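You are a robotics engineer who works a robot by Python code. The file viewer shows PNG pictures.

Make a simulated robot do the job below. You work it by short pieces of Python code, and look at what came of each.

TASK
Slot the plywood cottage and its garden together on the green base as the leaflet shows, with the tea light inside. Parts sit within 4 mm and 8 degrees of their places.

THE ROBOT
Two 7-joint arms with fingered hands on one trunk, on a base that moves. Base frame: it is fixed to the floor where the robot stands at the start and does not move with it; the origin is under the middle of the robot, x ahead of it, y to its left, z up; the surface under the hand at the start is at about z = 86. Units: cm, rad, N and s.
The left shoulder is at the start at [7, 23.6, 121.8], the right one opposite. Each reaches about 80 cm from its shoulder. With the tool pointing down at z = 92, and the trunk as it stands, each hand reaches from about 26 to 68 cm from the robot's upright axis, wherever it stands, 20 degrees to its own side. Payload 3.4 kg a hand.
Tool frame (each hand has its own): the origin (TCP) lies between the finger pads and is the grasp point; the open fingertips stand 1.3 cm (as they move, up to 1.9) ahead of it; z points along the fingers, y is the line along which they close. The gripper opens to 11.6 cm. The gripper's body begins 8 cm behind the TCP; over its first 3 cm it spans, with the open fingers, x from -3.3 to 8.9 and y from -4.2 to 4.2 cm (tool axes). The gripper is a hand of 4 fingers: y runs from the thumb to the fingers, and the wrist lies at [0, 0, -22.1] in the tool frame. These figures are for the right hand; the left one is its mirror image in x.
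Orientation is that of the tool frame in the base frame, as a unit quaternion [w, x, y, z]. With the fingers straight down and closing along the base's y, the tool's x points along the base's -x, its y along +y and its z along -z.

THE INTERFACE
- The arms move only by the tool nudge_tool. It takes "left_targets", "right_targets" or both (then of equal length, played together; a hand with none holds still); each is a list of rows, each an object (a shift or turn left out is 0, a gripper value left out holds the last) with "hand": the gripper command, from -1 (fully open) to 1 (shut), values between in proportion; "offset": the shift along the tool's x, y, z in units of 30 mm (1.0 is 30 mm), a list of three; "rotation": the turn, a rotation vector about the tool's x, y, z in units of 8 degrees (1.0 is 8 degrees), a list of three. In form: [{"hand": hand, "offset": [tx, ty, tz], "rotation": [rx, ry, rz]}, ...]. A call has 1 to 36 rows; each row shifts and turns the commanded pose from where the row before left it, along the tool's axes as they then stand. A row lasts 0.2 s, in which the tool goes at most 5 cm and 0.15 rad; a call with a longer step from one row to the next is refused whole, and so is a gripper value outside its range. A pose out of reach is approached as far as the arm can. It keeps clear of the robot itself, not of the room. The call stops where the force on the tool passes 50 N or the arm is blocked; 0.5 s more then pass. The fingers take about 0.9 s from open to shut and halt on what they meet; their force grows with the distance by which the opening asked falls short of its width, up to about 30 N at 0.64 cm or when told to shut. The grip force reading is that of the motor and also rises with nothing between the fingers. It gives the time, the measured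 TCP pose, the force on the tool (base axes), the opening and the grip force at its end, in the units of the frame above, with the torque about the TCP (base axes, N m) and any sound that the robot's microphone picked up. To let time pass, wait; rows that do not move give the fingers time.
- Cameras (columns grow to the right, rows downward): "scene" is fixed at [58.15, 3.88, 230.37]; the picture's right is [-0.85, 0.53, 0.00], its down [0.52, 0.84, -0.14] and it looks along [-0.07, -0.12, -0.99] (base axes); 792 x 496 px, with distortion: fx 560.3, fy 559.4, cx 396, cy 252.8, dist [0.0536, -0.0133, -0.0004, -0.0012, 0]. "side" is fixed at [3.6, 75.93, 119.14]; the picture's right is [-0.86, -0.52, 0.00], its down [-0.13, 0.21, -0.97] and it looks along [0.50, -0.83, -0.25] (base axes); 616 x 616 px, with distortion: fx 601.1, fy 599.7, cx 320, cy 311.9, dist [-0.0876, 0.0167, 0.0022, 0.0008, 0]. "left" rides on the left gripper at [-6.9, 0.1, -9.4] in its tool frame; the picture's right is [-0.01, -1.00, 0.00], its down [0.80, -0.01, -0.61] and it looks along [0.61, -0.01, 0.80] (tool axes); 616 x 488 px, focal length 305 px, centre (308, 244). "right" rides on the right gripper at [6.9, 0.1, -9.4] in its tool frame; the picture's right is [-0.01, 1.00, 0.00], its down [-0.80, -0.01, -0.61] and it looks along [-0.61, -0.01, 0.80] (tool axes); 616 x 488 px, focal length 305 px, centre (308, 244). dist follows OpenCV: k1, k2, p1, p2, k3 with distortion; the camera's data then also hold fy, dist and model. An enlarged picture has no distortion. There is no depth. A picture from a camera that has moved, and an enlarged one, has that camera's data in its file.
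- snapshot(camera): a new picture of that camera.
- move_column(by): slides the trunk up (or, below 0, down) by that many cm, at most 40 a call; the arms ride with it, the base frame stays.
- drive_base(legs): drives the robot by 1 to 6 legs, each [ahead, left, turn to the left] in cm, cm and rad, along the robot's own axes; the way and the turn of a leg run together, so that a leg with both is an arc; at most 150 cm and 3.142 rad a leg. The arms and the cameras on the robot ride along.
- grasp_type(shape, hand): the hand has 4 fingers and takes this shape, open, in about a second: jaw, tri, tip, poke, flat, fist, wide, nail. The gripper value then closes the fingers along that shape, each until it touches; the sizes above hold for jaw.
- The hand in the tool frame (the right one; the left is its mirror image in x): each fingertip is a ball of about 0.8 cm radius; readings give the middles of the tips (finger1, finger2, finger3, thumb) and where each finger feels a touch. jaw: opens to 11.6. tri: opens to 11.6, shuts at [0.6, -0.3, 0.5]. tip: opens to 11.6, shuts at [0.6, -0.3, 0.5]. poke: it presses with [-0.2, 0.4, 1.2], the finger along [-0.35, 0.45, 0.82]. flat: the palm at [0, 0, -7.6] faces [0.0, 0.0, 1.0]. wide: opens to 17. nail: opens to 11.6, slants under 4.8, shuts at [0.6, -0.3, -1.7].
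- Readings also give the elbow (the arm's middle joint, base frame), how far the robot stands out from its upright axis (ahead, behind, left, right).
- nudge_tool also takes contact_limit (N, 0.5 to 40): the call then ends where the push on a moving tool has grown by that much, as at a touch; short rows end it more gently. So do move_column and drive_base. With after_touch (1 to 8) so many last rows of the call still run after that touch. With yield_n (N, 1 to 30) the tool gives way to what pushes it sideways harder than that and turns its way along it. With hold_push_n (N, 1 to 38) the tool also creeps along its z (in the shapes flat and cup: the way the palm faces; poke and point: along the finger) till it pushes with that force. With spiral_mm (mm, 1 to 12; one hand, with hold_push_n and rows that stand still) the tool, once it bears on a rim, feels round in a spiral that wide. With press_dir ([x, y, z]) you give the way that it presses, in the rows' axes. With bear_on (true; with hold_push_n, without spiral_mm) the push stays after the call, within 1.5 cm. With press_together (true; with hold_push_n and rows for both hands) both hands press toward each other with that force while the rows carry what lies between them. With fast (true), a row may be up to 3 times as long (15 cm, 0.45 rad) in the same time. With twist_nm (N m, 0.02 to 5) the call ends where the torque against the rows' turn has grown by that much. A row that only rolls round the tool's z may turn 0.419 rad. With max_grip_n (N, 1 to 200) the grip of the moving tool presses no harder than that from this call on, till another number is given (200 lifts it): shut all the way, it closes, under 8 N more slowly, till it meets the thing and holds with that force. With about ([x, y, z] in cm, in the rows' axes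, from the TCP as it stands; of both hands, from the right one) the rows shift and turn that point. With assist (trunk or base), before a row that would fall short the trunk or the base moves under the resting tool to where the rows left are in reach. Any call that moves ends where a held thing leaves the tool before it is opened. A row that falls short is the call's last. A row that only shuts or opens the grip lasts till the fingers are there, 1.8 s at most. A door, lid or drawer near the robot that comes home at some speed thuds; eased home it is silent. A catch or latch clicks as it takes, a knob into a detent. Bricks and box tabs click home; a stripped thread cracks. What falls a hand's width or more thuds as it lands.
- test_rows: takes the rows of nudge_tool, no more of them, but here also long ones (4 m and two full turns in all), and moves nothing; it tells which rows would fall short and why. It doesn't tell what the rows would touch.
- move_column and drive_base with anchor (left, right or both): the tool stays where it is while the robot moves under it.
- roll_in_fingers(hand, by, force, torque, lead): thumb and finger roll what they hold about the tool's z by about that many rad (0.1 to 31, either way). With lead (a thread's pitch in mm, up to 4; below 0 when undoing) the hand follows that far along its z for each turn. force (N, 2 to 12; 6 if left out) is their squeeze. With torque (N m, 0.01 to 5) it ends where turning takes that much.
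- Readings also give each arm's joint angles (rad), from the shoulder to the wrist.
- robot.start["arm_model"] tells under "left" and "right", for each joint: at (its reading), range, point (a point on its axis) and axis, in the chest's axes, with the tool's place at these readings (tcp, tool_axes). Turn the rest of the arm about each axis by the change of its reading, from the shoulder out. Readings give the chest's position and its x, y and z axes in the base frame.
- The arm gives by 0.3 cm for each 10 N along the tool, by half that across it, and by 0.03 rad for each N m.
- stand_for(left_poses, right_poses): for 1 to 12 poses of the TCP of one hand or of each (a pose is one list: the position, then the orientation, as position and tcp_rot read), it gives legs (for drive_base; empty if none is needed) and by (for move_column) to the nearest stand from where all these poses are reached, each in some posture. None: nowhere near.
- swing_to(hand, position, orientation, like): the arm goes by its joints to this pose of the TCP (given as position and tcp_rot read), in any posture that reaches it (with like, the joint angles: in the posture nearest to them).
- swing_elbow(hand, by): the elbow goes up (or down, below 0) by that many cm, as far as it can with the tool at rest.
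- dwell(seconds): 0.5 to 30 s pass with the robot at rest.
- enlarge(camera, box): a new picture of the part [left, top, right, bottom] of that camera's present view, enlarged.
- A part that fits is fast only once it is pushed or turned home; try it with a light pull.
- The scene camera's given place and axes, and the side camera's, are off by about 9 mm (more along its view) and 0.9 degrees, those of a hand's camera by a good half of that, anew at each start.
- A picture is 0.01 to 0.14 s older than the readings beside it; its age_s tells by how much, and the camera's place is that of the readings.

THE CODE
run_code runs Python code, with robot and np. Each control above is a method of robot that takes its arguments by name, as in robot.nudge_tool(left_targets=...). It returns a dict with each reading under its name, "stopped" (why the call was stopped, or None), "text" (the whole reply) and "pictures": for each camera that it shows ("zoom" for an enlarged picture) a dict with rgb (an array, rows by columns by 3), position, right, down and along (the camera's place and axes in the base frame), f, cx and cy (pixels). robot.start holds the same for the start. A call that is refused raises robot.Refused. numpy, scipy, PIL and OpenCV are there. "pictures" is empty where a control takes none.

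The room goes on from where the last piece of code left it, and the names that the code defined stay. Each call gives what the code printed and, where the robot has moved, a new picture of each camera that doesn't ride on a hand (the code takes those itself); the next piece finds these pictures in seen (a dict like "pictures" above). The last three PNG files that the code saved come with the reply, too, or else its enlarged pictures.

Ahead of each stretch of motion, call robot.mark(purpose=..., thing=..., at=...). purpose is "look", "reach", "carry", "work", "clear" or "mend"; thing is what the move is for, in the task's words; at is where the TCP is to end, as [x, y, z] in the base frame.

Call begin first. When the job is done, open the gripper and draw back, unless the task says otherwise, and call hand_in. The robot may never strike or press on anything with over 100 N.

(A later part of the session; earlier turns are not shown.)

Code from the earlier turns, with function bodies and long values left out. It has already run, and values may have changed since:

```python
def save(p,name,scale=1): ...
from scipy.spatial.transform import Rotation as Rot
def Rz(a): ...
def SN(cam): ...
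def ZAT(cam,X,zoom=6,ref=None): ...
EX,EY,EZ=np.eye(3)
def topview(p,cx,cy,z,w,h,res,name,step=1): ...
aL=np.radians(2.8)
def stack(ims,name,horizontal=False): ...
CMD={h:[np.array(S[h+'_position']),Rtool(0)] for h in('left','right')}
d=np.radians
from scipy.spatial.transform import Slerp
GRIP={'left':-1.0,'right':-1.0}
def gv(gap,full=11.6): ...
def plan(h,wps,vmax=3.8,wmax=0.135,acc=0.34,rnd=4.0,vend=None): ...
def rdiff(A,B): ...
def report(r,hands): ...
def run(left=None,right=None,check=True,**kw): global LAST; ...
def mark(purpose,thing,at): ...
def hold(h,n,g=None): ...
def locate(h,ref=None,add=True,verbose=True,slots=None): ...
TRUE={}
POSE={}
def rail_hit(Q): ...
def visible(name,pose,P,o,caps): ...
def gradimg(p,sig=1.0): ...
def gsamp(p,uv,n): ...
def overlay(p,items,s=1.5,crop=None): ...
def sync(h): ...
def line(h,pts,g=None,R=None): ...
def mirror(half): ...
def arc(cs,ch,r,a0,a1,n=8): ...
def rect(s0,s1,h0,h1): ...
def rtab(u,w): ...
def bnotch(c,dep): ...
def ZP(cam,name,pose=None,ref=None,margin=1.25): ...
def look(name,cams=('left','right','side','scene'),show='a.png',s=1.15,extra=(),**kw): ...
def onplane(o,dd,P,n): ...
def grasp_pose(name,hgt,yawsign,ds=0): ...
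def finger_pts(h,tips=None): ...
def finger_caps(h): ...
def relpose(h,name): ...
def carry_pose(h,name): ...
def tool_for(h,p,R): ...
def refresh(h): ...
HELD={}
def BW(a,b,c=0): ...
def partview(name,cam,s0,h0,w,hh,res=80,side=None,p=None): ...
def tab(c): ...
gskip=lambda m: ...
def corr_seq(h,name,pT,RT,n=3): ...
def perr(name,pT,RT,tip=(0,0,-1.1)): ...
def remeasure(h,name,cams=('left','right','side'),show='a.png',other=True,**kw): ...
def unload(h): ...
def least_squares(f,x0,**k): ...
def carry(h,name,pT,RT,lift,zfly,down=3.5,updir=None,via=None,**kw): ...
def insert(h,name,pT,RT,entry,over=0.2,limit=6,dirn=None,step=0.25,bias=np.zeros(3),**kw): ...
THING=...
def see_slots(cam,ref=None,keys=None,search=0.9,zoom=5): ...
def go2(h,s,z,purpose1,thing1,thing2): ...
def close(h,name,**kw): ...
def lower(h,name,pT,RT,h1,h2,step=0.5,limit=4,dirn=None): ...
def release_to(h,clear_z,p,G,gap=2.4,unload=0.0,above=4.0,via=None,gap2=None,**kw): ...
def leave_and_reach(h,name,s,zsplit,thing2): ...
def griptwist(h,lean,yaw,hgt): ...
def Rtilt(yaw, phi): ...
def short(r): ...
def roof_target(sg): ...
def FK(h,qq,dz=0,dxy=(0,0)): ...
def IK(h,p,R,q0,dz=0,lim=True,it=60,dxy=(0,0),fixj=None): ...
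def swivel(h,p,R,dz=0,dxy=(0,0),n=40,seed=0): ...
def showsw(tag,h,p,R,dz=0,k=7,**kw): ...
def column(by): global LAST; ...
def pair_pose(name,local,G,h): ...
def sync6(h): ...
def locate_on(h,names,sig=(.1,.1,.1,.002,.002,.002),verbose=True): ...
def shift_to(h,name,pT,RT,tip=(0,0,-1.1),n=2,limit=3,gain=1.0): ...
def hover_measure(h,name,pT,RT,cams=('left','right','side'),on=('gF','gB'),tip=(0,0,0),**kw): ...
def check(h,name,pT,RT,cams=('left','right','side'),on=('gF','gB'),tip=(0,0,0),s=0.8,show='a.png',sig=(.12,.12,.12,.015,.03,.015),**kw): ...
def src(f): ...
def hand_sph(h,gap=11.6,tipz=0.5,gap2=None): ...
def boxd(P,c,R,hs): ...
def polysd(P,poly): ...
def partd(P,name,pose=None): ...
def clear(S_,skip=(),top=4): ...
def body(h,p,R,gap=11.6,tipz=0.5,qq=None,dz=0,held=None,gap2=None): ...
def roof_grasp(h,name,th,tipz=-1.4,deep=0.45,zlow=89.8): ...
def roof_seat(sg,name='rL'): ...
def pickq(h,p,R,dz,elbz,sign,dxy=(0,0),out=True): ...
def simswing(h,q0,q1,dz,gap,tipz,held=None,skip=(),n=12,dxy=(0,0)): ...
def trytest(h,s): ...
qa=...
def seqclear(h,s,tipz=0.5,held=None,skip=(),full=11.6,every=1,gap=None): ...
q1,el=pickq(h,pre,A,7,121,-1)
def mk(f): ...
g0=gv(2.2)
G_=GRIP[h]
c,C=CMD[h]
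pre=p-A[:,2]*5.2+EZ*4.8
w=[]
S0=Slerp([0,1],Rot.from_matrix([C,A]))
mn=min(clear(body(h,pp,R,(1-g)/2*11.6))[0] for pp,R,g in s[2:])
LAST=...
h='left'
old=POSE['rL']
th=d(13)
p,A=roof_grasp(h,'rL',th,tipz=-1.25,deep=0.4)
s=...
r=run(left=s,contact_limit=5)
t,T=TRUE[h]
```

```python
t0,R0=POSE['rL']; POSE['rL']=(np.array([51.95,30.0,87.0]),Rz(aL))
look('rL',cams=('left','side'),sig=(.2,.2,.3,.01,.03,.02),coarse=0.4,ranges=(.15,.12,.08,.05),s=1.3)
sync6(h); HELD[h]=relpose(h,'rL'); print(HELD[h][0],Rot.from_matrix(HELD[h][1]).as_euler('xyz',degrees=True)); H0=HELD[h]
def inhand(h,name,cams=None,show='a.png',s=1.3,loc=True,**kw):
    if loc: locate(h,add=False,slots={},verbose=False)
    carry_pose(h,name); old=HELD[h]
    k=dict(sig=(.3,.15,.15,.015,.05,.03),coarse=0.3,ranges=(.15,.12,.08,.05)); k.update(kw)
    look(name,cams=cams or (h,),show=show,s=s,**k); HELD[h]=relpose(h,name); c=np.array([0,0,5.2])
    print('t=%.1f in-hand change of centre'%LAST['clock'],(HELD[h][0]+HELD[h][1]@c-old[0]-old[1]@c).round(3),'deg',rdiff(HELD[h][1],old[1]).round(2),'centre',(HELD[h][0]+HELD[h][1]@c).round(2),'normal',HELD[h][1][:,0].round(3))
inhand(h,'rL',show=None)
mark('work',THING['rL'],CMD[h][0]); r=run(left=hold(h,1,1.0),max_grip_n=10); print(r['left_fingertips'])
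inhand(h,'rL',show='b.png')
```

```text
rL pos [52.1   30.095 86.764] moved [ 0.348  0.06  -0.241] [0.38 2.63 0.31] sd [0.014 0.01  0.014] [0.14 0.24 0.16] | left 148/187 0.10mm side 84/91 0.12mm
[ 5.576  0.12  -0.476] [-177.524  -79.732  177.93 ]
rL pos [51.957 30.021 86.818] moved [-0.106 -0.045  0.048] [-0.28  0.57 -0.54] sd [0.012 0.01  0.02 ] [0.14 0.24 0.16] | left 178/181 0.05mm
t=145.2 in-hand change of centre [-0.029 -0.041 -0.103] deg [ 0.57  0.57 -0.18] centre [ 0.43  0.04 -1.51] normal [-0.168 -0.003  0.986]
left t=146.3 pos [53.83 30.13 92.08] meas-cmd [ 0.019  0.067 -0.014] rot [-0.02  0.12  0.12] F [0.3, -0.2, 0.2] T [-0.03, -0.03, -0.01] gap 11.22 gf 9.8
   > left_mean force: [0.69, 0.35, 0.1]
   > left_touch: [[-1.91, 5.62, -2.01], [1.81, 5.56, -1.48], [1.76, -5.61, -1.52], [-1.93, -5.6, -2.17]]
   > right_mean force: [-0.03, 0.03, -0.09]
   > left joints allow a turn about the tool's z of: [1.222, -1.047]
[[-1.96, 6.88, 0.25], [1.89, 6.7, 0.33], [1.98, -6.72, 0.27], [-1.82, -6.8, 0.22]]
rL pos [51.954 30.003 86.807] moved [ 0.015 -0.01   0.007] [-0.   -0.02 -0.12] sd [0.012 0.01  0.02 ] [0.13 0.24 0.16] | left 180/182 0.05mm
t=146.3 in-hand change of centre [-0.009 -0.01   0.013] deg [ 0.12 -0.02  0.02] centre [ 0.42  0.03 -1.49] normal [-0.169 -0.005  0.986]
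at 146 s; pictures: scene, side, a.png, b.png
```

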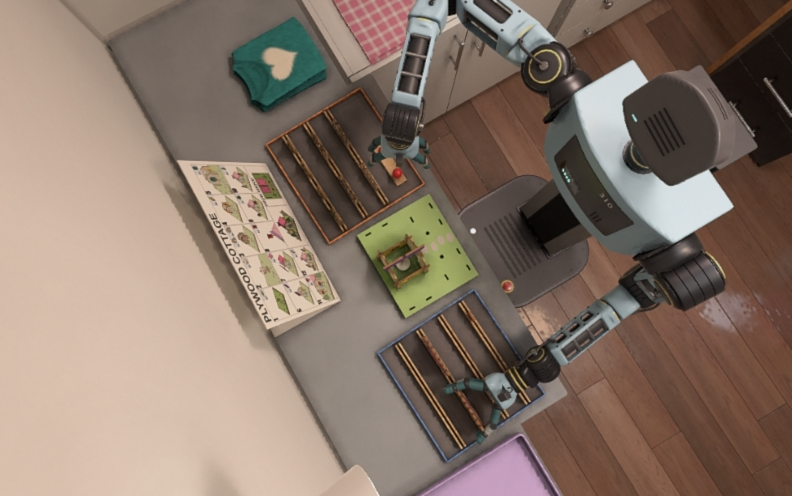

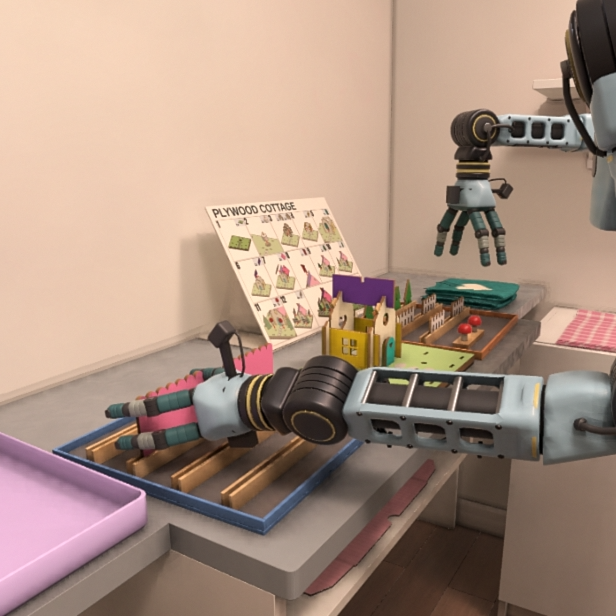

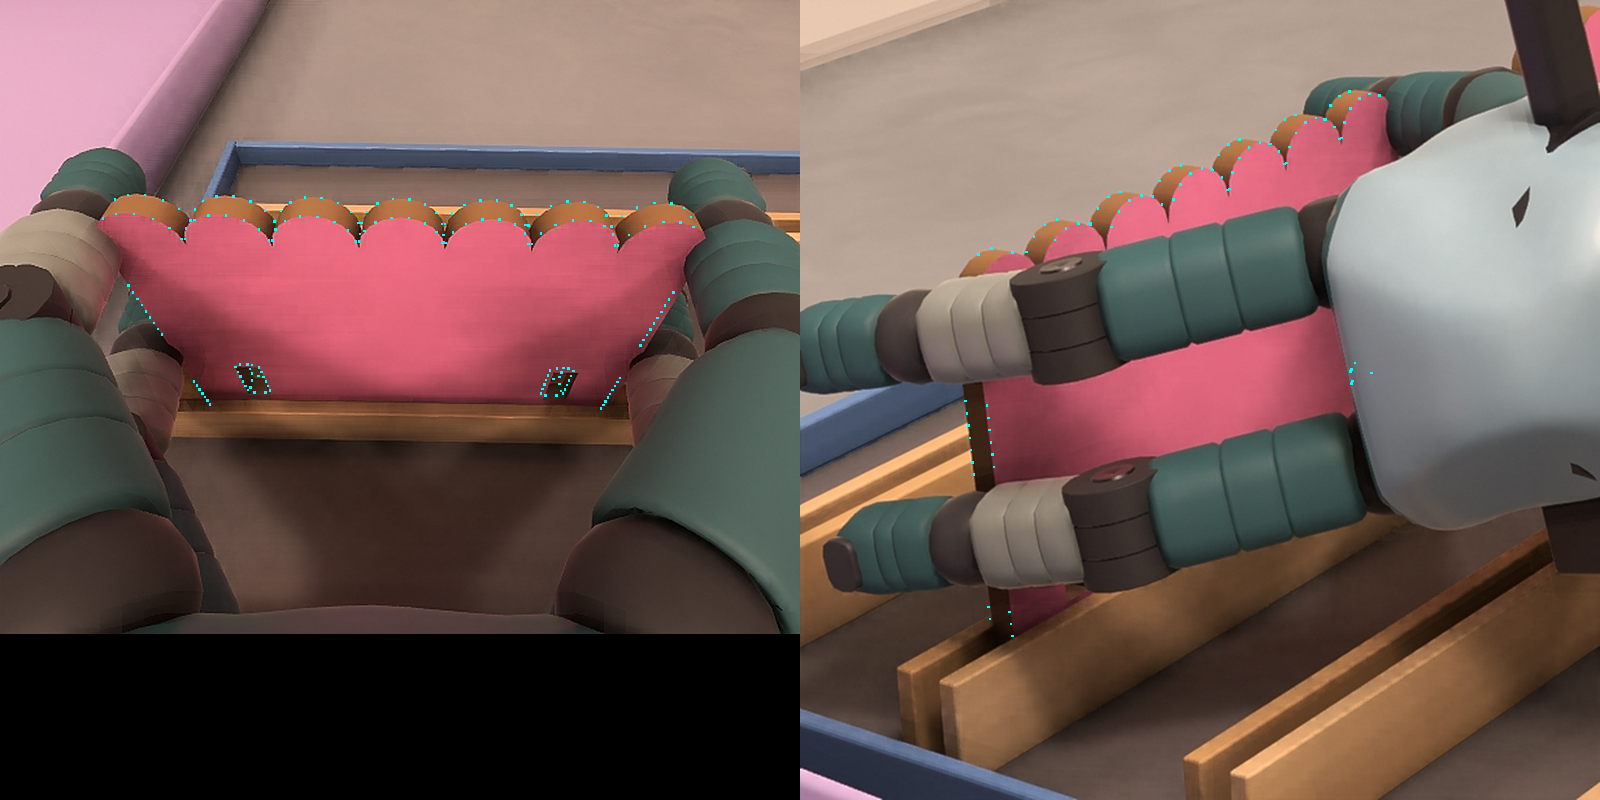

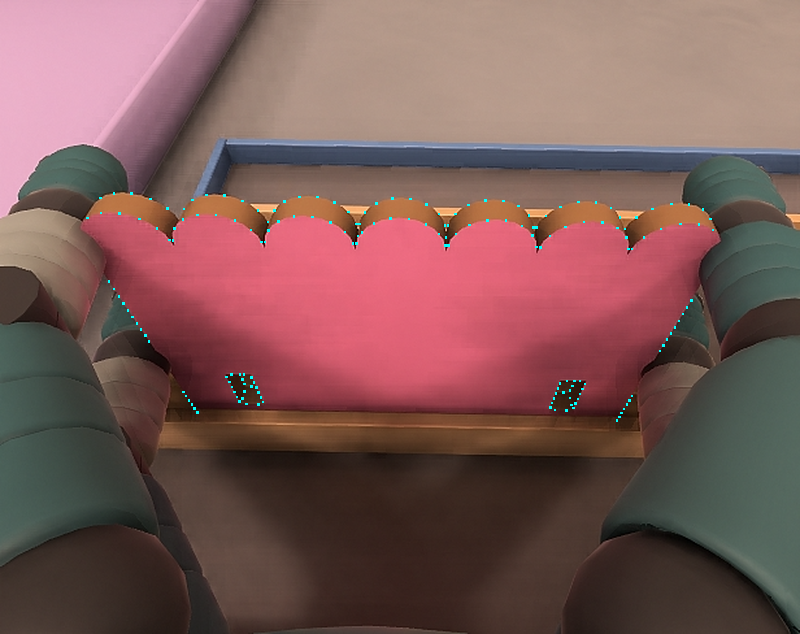

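```python
h='left'; nm='rL'
pT,RT=roof_seat(1); nrm=-RT[:,0]
def roofpath(h,nm,pT,RT,qh,pts,hov=2.0,dz=7,dxy=(0,0),q_now=None,far=3.5):
    nrm=-RT[:,0]; tp,B=tool_for(h,pT+nrm*hov,RT); c,C=CMD[h]; upv=POSE[nm][1][:,2]
    qa=np.array(LAST[h+'_joint angles']) if q_now is None else q_now
    qa,_=IK(h,c+EZ*6,C,qa,dz,dxy=dxy); qb,e=IK(h,tp+nrm*far,B,qh,dz,dxy=dxy)
    w=[(c+upv*2.6,C,None),(c+upv*2.6+EZ*3,C,None)]
    for u,pp in pts: w.append((np.array(pp,float),FK(h,qa+(qb-qa)*u,dz,dxy)[1],None))
    w+=[(tp+nrm*far,B,None),(tp,B,None)]
    return plan(h,w,rnd=3),qb
pts=[(0.1,(53.3,28,102.5)),(0.3,(52,22,105.5)),(0.5,(50.5,15,106.5)),(0.7,(49.2,8,105.7)),(0.88,(48.3,2,103))]
s,qb=roofpath(h,nm,pT,RT,np.array([1.14,0.48,-1.7,1.37,-0.71,0.55,0.11]),pts)
print(len(s),qb,trytest(h,s)); seqclear(h,s,0.3,held=nm,skip=(nm,),gap=11.9,every=2)
```

```text
35 [ 1.337  0.641 -1.802  1.555 -0.763  0.584  0.279] every row is in reach
left fingertips at the last pose, as now bent (base frame): [[41.0, -3.6, 94.1], [41.2, -5.9, 97.2], [54.6, -5.9, 97.1], [54.7, -3.7, 94.2]]
0 [53.8 30.1 92.7] [ 0.97  0.05 -0.22] [(-0.81, 'railL1', 'held'), (0.05, 'trayL', 'held')]
2 [53.9 29.9 97.7] [ 0.97  0.05 -0.22] [(2.27, 'rR', 'distal'), (3.92, 'railL1', 'held')]
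4 [ 53.6  28.9 100.5] [ 0.98 -0.12 -0.15] [(2.7, 'rR', 'held'), (5.54, 'railL1', 'held')]
6 [ 53.2  27.3 102.6] [ 0.96 -0.28 -0.07] [(4.88, 'rR', 'held'), (6.87, 'railL1', 'held')]
8 [ 52.8  25.5 103.8] [ 0.89 -0.46 -0.04] [(5.34, 'rR', 'held'), (7.68, 'railL1', 'held')]
10 [ 52.3  23.5 104.7] [ 0.79 -0.61  0.03] [(3.89, 'rR', 'held'), (8.5, 'railL1', 'held')]
12 [ 51.8  21.3 105.5] [ 0.68 -0.73  0.08] [(3.21, 'rR', 'held'), (8.7, 'purple', 'wrist')]
14 [ 51.3  18.6 106. ] [ 0.54 -0.84  0.03] [(3.22, 'rR', 'distal'), (9.72, 'railL1', 'distal')]
16 [ 50.7  16.  106.3] [ 0.38 -0.92  0.01] [(3.88, 'rR', 'distal'), (10.04, 'railL1', 'distal')]
18 [ 50.2  13.3 106.3] [ 0.27 -0.96 -0.07] [(3.72, 'rR', 'distal'), (10.19, 'railL1', 'distal')]
20 [ 49.7  10.6 106. ] [ 0.17 -0.97 -0.17] [(4.05, 'rR', 'distal'), (9.92, 'railL1', 'distal')]
22 [ 49.2   7.9 105.4] [ 0.05 -0.97 -0.25] [(5.42, 'rR', 'distal'), (9.42, 'railL2', 'distal')]
24 [ 48.8   5.5 104.6] [ 0.04 -0.94 -0.34] [(6.23, 'rR', 'cam'), (9.02, 'chim', 'distal')]
26 [ 48.5   3.2 103.4] [-0.   -0.9  -0.43] [(5.03, 'rR', 'cam'), (8.96, 'chim', 'distal')]
28 [ 48.2   0.9 101.7] [-0.02 -0.87 -0.5 ] [(3.94, 'rR', 'cam'), (6.79, 'gF', 'distal')]
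30 [48.  -1.3 99.3] [-0.01 -0.83 -0.56] [(3.25, 'rR', 'cam'), (4.32, 'gF', 'distal')]
32 [47.9 -3.5 97.1] [-0.01 -0.82 -0.58] [(2.08, 'gB', 'distal'), (2.09, 'gF', 'distal')]
34 [47.9 -4.5 96. ] [-0.01 -0.82 -0.58] [(1.08, 'wL', 'distal'), (1.55, 'gB', 'held')]
at 146 s; pictures: scene, side
```

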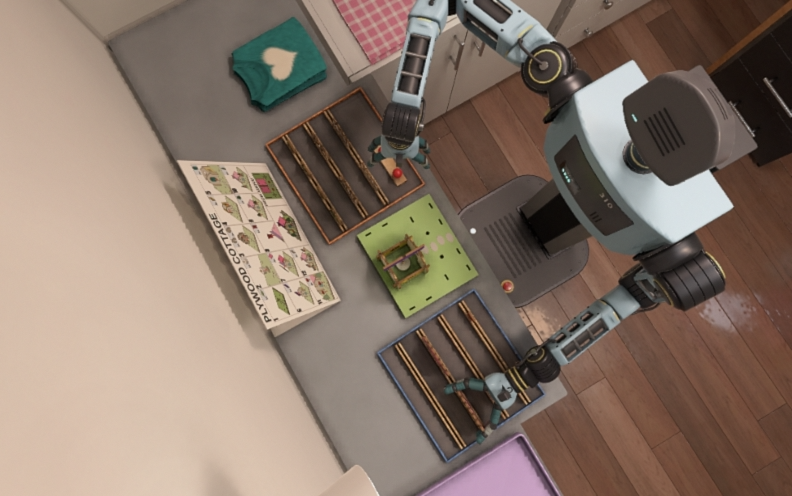

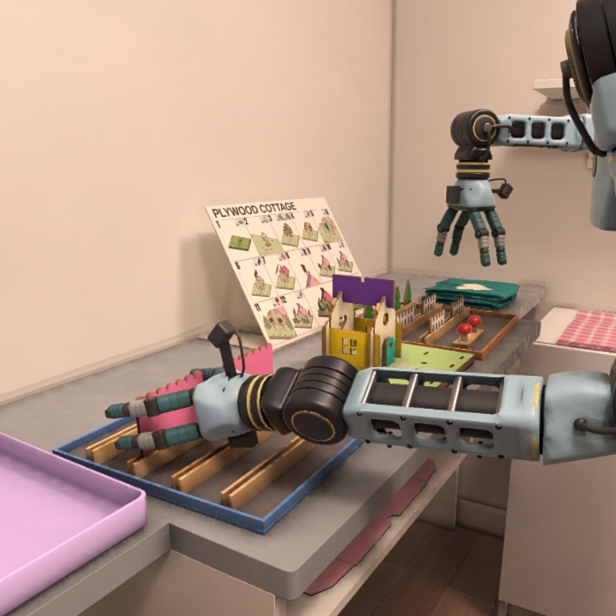

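```python
c,C=CMD[h]; upv=POSE[nm][1][:,2]
s=plan(h,[(c+(upv+EZ)/2*4.5,C,None)],vmax=1.8)
mark('carry',THING[nm],s[-1][0]); r=run(left=s)
inhand(h,nm,show='a.png')
stack([partview(nm,'left',0,3.5,12.5,9.5,70)],'b.png')
```

```text
left t=148.2 pos [53.89 29.95 96.51] meas-cmd [-0.047 -0.115 -0.08 ] rot [-0.02  0.12  0.12] F [-0.7, -0.3, -0.2] T [-0.03, 0.0, 0.02] gap 10.89 gf 9.5
   > left_touch: [[-1.89, 5.6, -2.09], [1.77, 5.6, -1.52], [1.74, -5.61, -1.54], [-1.9, -5.65, -2.17]]
   > left joints allow a turn about the tool's z of: [1.222, -0.349]
rL pos [52.071 29.933 91.284] moved [-0.002 -0.004  0.001] [ 0.   -0.04  0.1 ] sd [0.013 0.01  0.02 ] [0.14 0.15 0.14] | left 238/242 0.05mm
t=148.2 in-hand change of centre [-0.    -0.004 -0.003] deg [-0.1  -0.04 -0.01] centre [ 0.42  0.03 -1.5 ] normal [-0.169 -0.003  0.986]
at 148 s; pictures: scene, side, a.png, b.png
```

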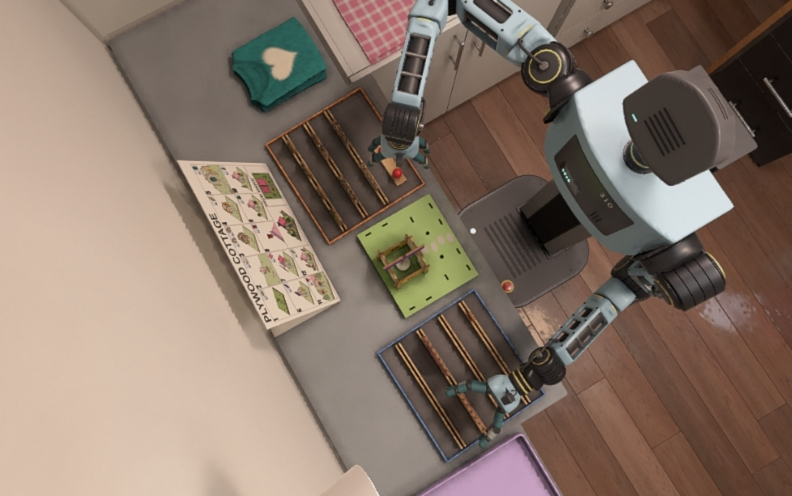

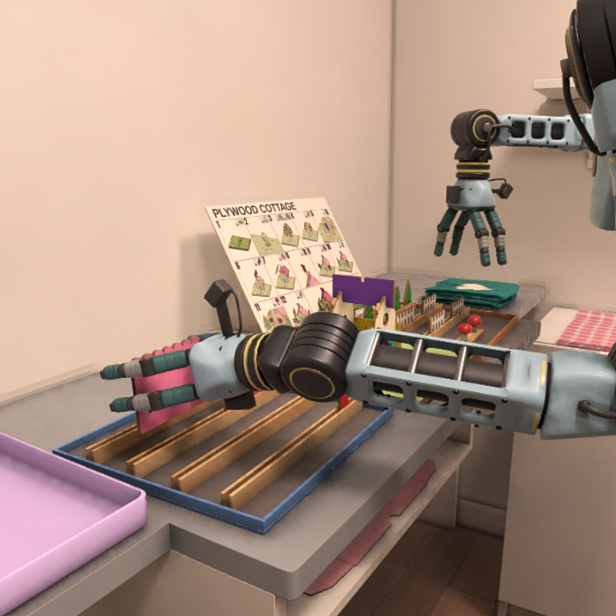

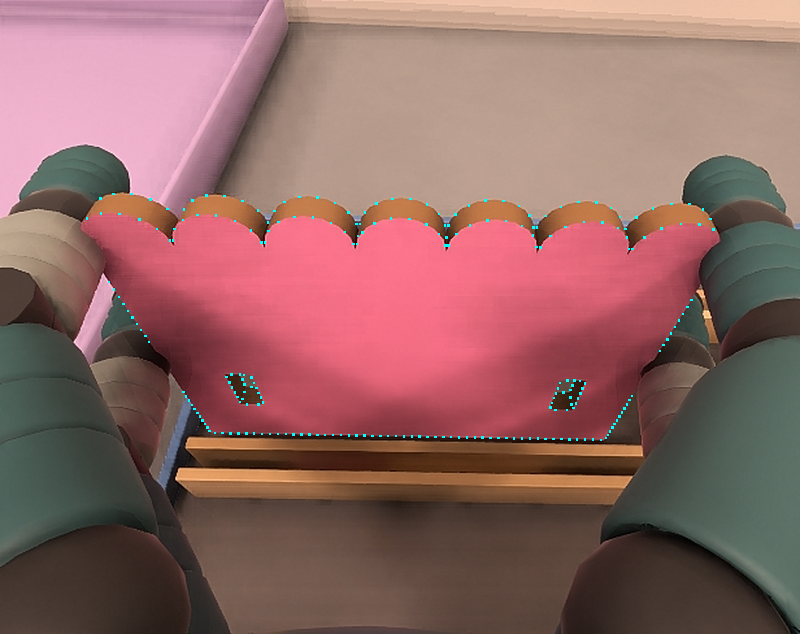

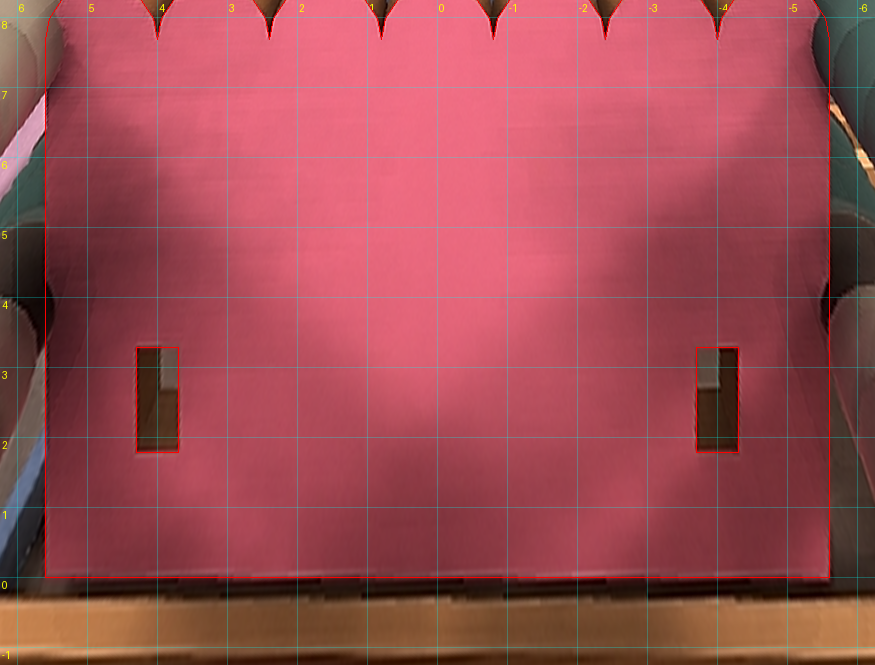

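```python
def roofpath(h,nm,pT,RT,qh,pts,hov=2.0,dz=7,dxy=(0,0),lift=0,far=3.5,up2=1.5):
    nrm=-RT[:,0]; tp,B=tool_for(h,pT+nrm*hov,RT); c,C=CMD[h]; upv=POSE[nm][1][:,2]
    qa=np.array(LAST[h+'_joint angles'])
    qa,_=IK(h,c+EZ*(lift+up2),C,qa,dz,dxy=dxy); qb,e=IK(h,tp+nrm*far,B,qh,dz,dxy=dxy)
    w=([(c+upv*lift,C,None)] if lift else [])+[(c+upv*lift+EZ*up2,C,None)]
    for u,pp in pts: w.append((np.array(pp,float),FK(h,qa+(qb-qa)*u,dz,dxy)[1],None))
    w+=[(tp+nrm*far,B,None),(tp,B,None)]
    return plan(h,w,rnd=3),qb
s,qb=roofpath(h,nm,pT,RT,np.array([1.14,0.48,-1.7,1.37,-0.71,0.55,0.11]),pts,hov=2.2)
t_=trytest(h,s); print(len(s),t_)
mn=sorted((clear(body(h,pp,R,11.9,0.3,held=nm),skip=(nm,))[0],i) for i,(pp,R,g) in enumerate(s)); print(mn[:8])
assert 'every row' in t_ and len(s)<=36
mark('carry',THING[nm],s[-1][0]); r=run(left=s); print(r['left_joint angles'],r['left_elbow'])
save(SN('left'),'a.png',1.5); save(ZAT('side',pT,4),'b.png',1.3); save(ZAT('right',pT,2.5),'c.png',1.4)
```

```text
34 every row is in reach
left fingertips at the last pose, as now bent (base frame): [[41.1, -3.5, 94.3], [41.2, -5.7, 97.4], [54.6, -5.8, 97.3], [54.7, -3.5, 94.4]]
[((1.2, 'wL', 'distal'), 33), ((1.45, 'wL', 'distal'), 32), ((2.19, 'gB', 'distal'), 31), ((2.22, 'rR', 'distal'), 0), ((2.69, 'rR', 'distal'), 1), ((2.73, 'rR', 'held'), 2), ((2.86, 'rR', 'held'), 3), ((3.05, 'rR', 'held'), 10)]
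left t=155.5 pos [47.88 -3.74 96.8 ] meas-cmd [-0.022  0.65   0.629] rot [ 0.1   0.26 -0.15] F [-0.5, 1.1, -0.2] T [0.04, 0.02, -0.02] gap 9.86 gf 5.3
STOPPED: stopped in row 34 (left hand): the held thing left the tool; the commanded pose is now the measured one
   > left_touch: [[-1.84, 4.63, 1.3], -, -, -]
   > left joints allow a turn about the tool's z of: [3.491, -2.443]
   > stopped in row 34 (left hand): the held thing left the tool; the commanded pose is now the measured one
[0.714, 0.483, -0.981, 1.503, -1.529, 0.99, 0.543] [24.71, 34.08, 110.44]
at 157 s; pictures: scene, side, a.png, b.png, c.png
```

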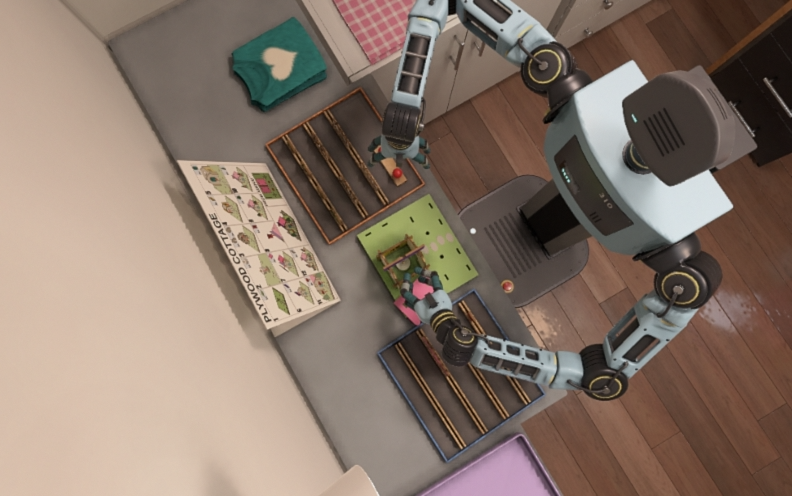

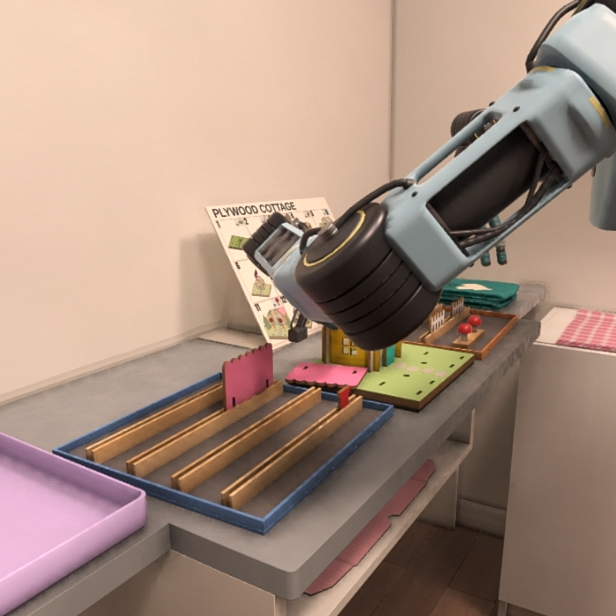

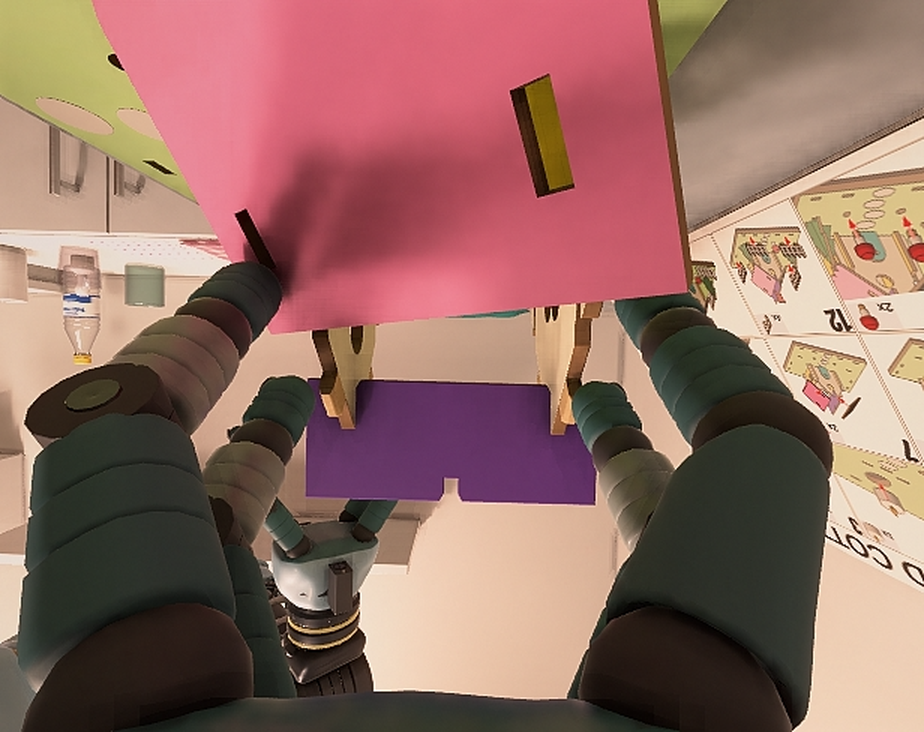

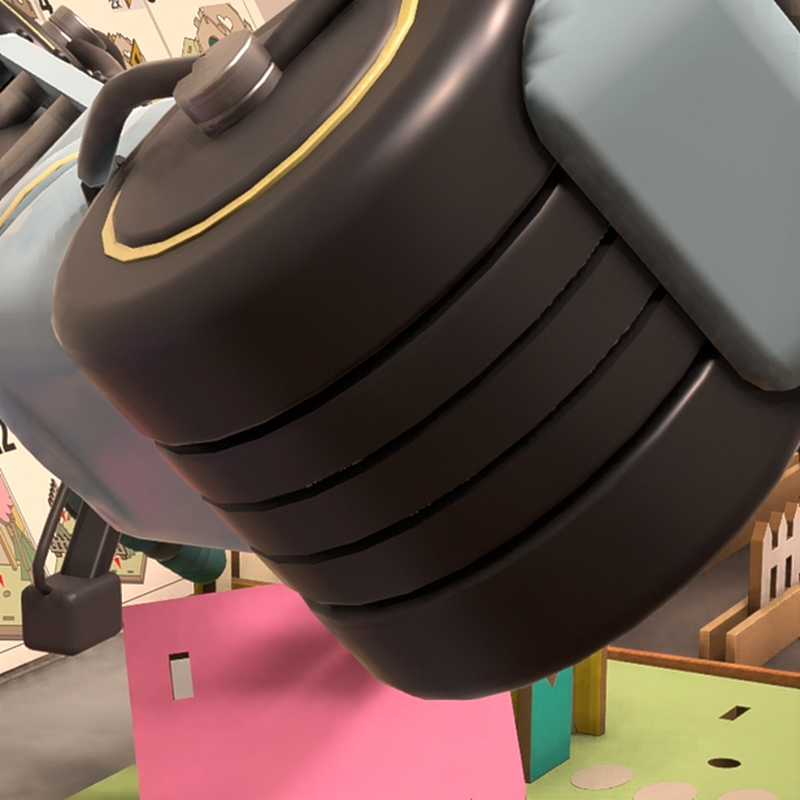

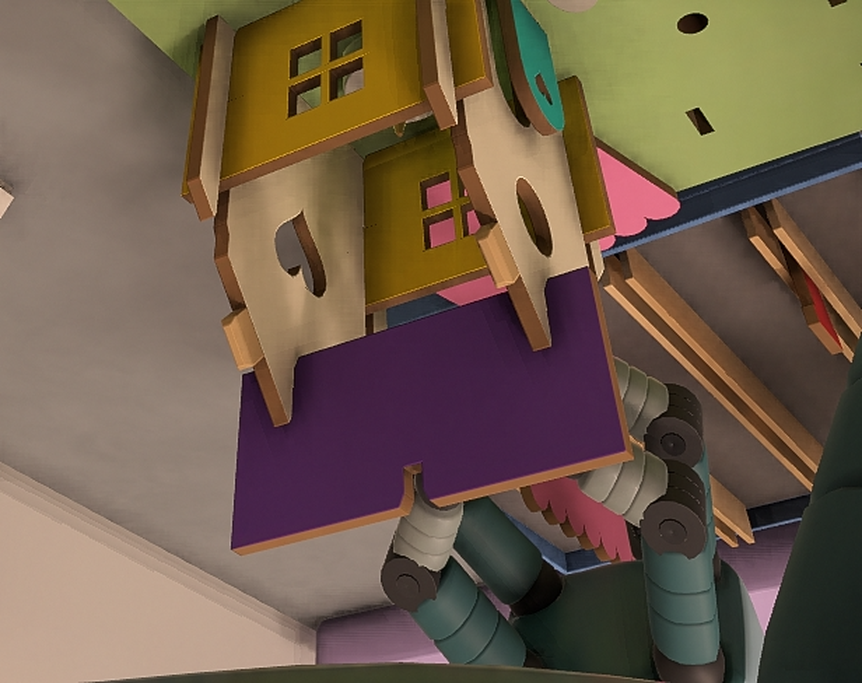

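```python
r=robot.snapshot(camera='left'); print(r['text'])
save(SN('left'),'a.png',1.4); save(ZAT('side',BW(0,10,1),4),'b.png',1.5); save(ZAT('scene',BW(0,8,1),5),'c.png',1.4)
```

```text
taken
at 158 s; pictures: a.png, b.png, c.png
```

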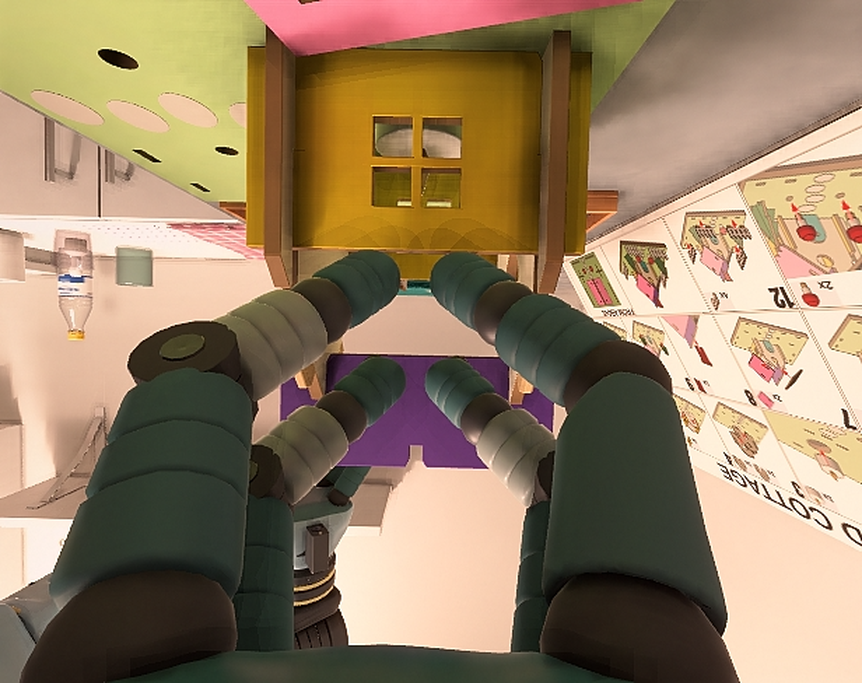

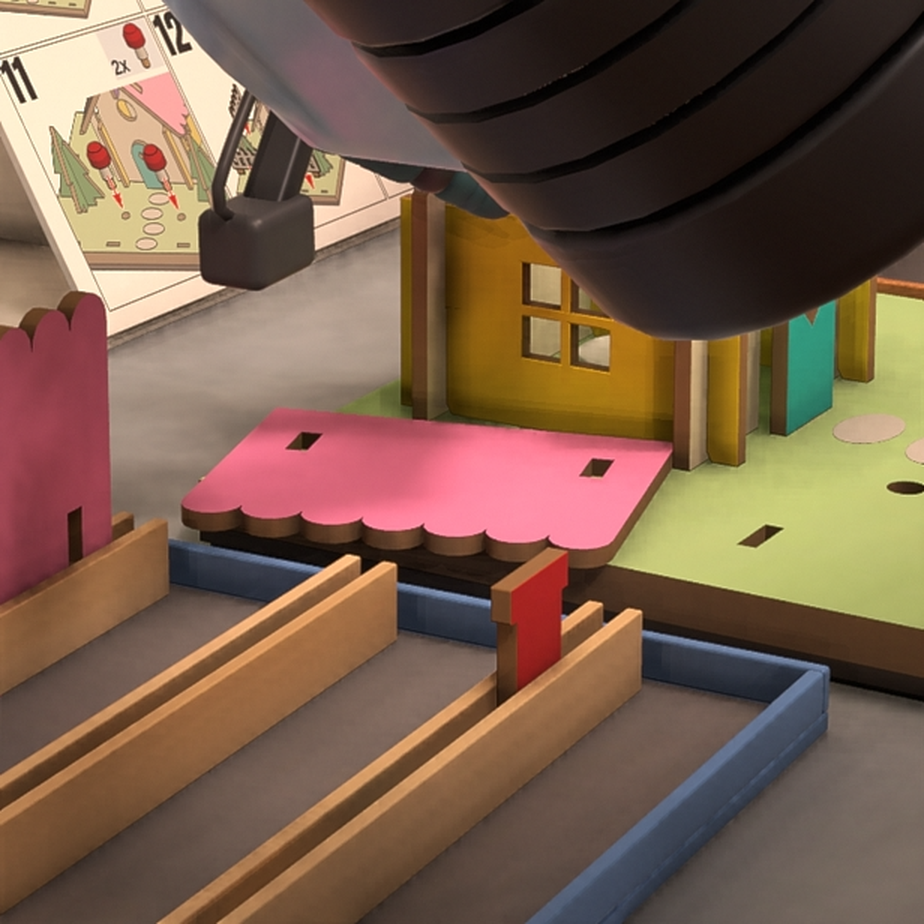

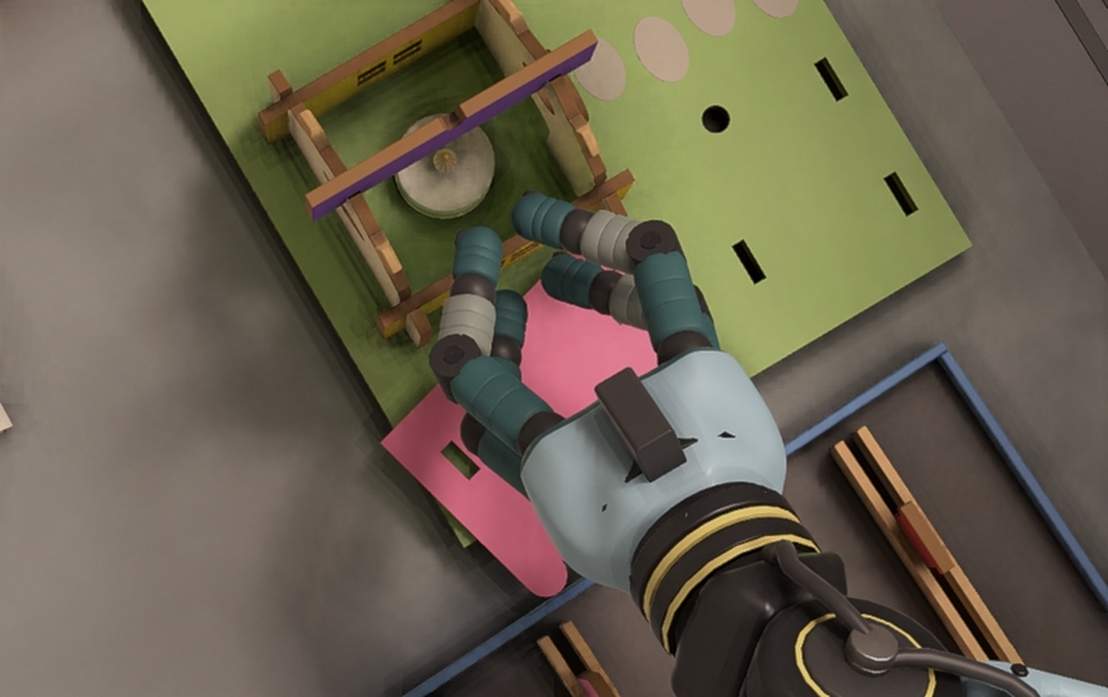

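```python
r=robot.dwell(seconds=0.5); LAST=r; report(r,['left']); print(r['left_fingertips'],r['left_joint angles'])
locate('left',add=False,slots={}); sync6('left'); locate('right',add=False)
def flatR(phi):  # plate lying flat, x normal pointing down, z (ridge->eave) heading phi
    z=np.array([np.cos(phi),np.sin(phi),0]); x=-EZ; return np.array([x,np.cross(z,x),z]).T
ps=ZAT('scene',BW(1,10,0.5),5); topview(ps,50,1,88.43,26,26,40,'b.png')
pS=ZAT('side',BW(2,11,0.5),5); topview(pS,50,1,88.43,26,26,40,'c.png')
POSE['rL']=(np.array([49.7,-2.3,88.18]),flatR(d(104)))
look('rL',cams=('side','scene'),sig=(.02,.5,.5,.08,.002,.002),coarse=0.8,ranges=(.15,.15,.12,.08,.05),s=1.2)
```

```text
left t=158.1 pos [47.99 -3.8  96.82] meas-cmd [0.088 0.59  0.649] rot [ 0.21  0.15 -0.19] F [0.2, 0.5, -0.4] T [0.0, 0.0, -0.01] gap 0.0 gf 10.2
   > left_mean force: [0.11, 0.01, 0.07]
   > right_mean force: [-0.53, -0.04, 0.38]
[[-1.88, 0.66, 0.41], [1.9, 0.7, 0.42], [1.85, -0.56, 0.52], [-1.79, -0.59, 0.4]] [0.714, 0.483, -0.979, 1.503, -1.529, 0.988, 0.541]
left located with [] cost 0.0 tcp [47.977 -3.76  96.888] vs est [0. 0. 0.] vs cmd [0.075 0.63  0.717] [ 0.16  0.19 -0.22]
Traceback (most recent call last):
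  File "code93", line 2, in <module>
    locate('left',add=False,slots={}); sync6('left'); locate('right',add=False)
                                                      ~~~~~~^^^^^^^^^^^^^^^^^^^
  File "code23", line 8, in locate
    sl=see_slots(h,f) if slots is None else slots
       ~~~~~~~~~^^^^^
  File "code42", line 10, in see_slots
    return _see(cam,f,ks,search,zoom) if ks else {}
           ~~~~^^^^^^^^^^^^^^^^^^^^^^
  File "code19", line 50, in see_slots
    out[k]=nrm(z,*proj0(z,b[1])[0])
           ~~~^^^^^^^^^^^^^^^^^^^^^
TypeError: 'numpy.ndarray' object is not callable
at 158 s; pictures: scene, side, 1774_zoom.png
```

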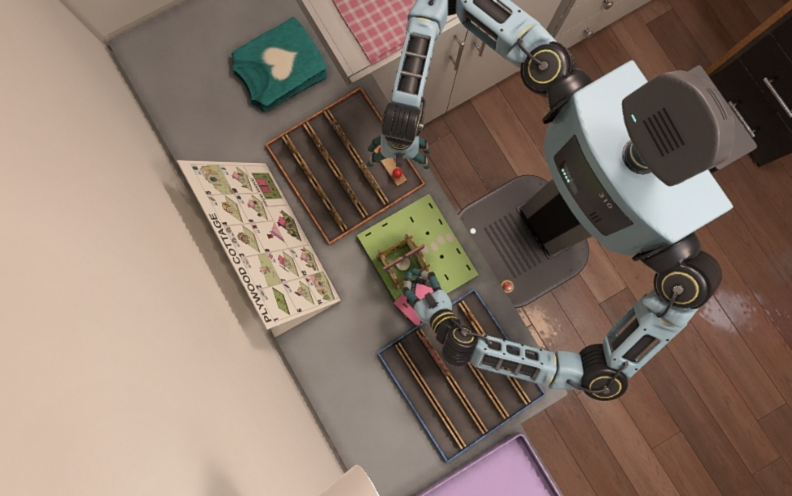

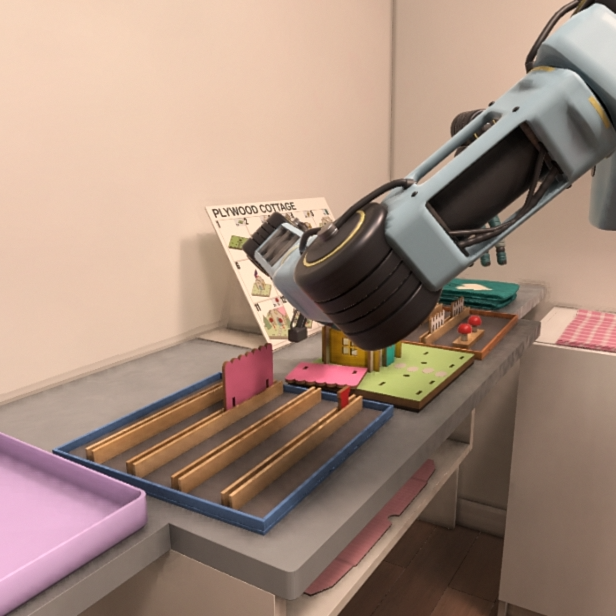

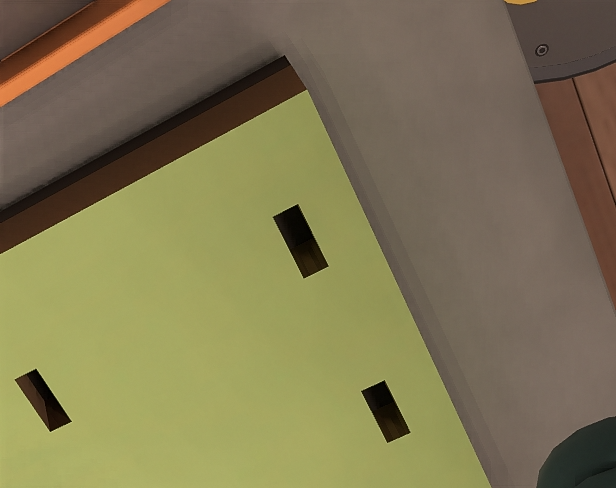

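```python
import linecache,re,ast
defs={}
for k in sorted([k for k in linecache.cache if re.fullmatch(r'code\d+',k)],key=lambda k:int(k[4:])):
    txt=''.join(linecache.getlines(k))
    try: tree=ast.parse(txt)
    except Exception: continue
    for nd in tree.body:
        if isinstance(nd,ast.FunctionDef): defs[nd.name]=(k,ast.get_source_segment(txt,nd))
bad=[n_ for n_ in defs if not callable(globals().get(n_))]; print(bad)
for n_ in bad: print(defs[n_][0],defs[n_][1][:300])
exec(defs['nrm'][1],globals())
locate('right',add=False)
def flatR(phi):  # plate lying flat, x normal pointing down, z (ridge->eave) heading phi
    z=np.array([np.cos(phi),np.sin(phi),0]); x=-EZ; return np.array([x,np.cross(z,x),z]).T
topview(ZAT('scene',BW(1,10,0.5),5),50,1,88.43,26,26,40,'b.png')
topview(ZAT('side',BW(2,11,0.5),4),50,1,88.43,26,26,40,'c.png')
POSE['rL']=(np.array([49.7,-2.3,88.18]),flatR(d(104)))
look('rL',cams=('side','scene'),sig=(.02,.5,.5,.08,.002,.002),coarse=0.8,ranges=(.15,.15,.12,.08,.05),s=1.2)
```

```text
['nrm', 'flatR']
code8 def nrm(p,u,v): return np.array([(u-p['cx'])/p['f'],(v-p['cy'])/p.get('fy',p['f'])])
code94 def flatR(phi):  # plate lying flat, x normal pointing down, z (ridge->eave) heading phi
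    z=np.array([np.cos(phi),np.sin(phi),0]); x=-EZ; return np.array([x,np.cross(z,x),z]).T
right located with ['fRo', 'fRi', 'fLi', 'tR', 'tL', 'mR', 'mL', 'sRf', 'sRb'] cost 2.2 tcp [ 36.949 -30.147 104.149] vs est [-0.083  0.074  0.017] vs cmd [-0.051 -0.147  0.149] [-0.08 -0.16 -0.23]
rL pos [49.681 -3.016 88.175] moved [ 0.008  0.26  -0.691] [-0.93  0.03 -0.01] sd [0.011 0.009 0.024] [0.19 0.09 0.09] | side 286/292 0.07mm scene 131/132 0.10mm
at 158 s; pictures: b.png, c.png, a.png
```

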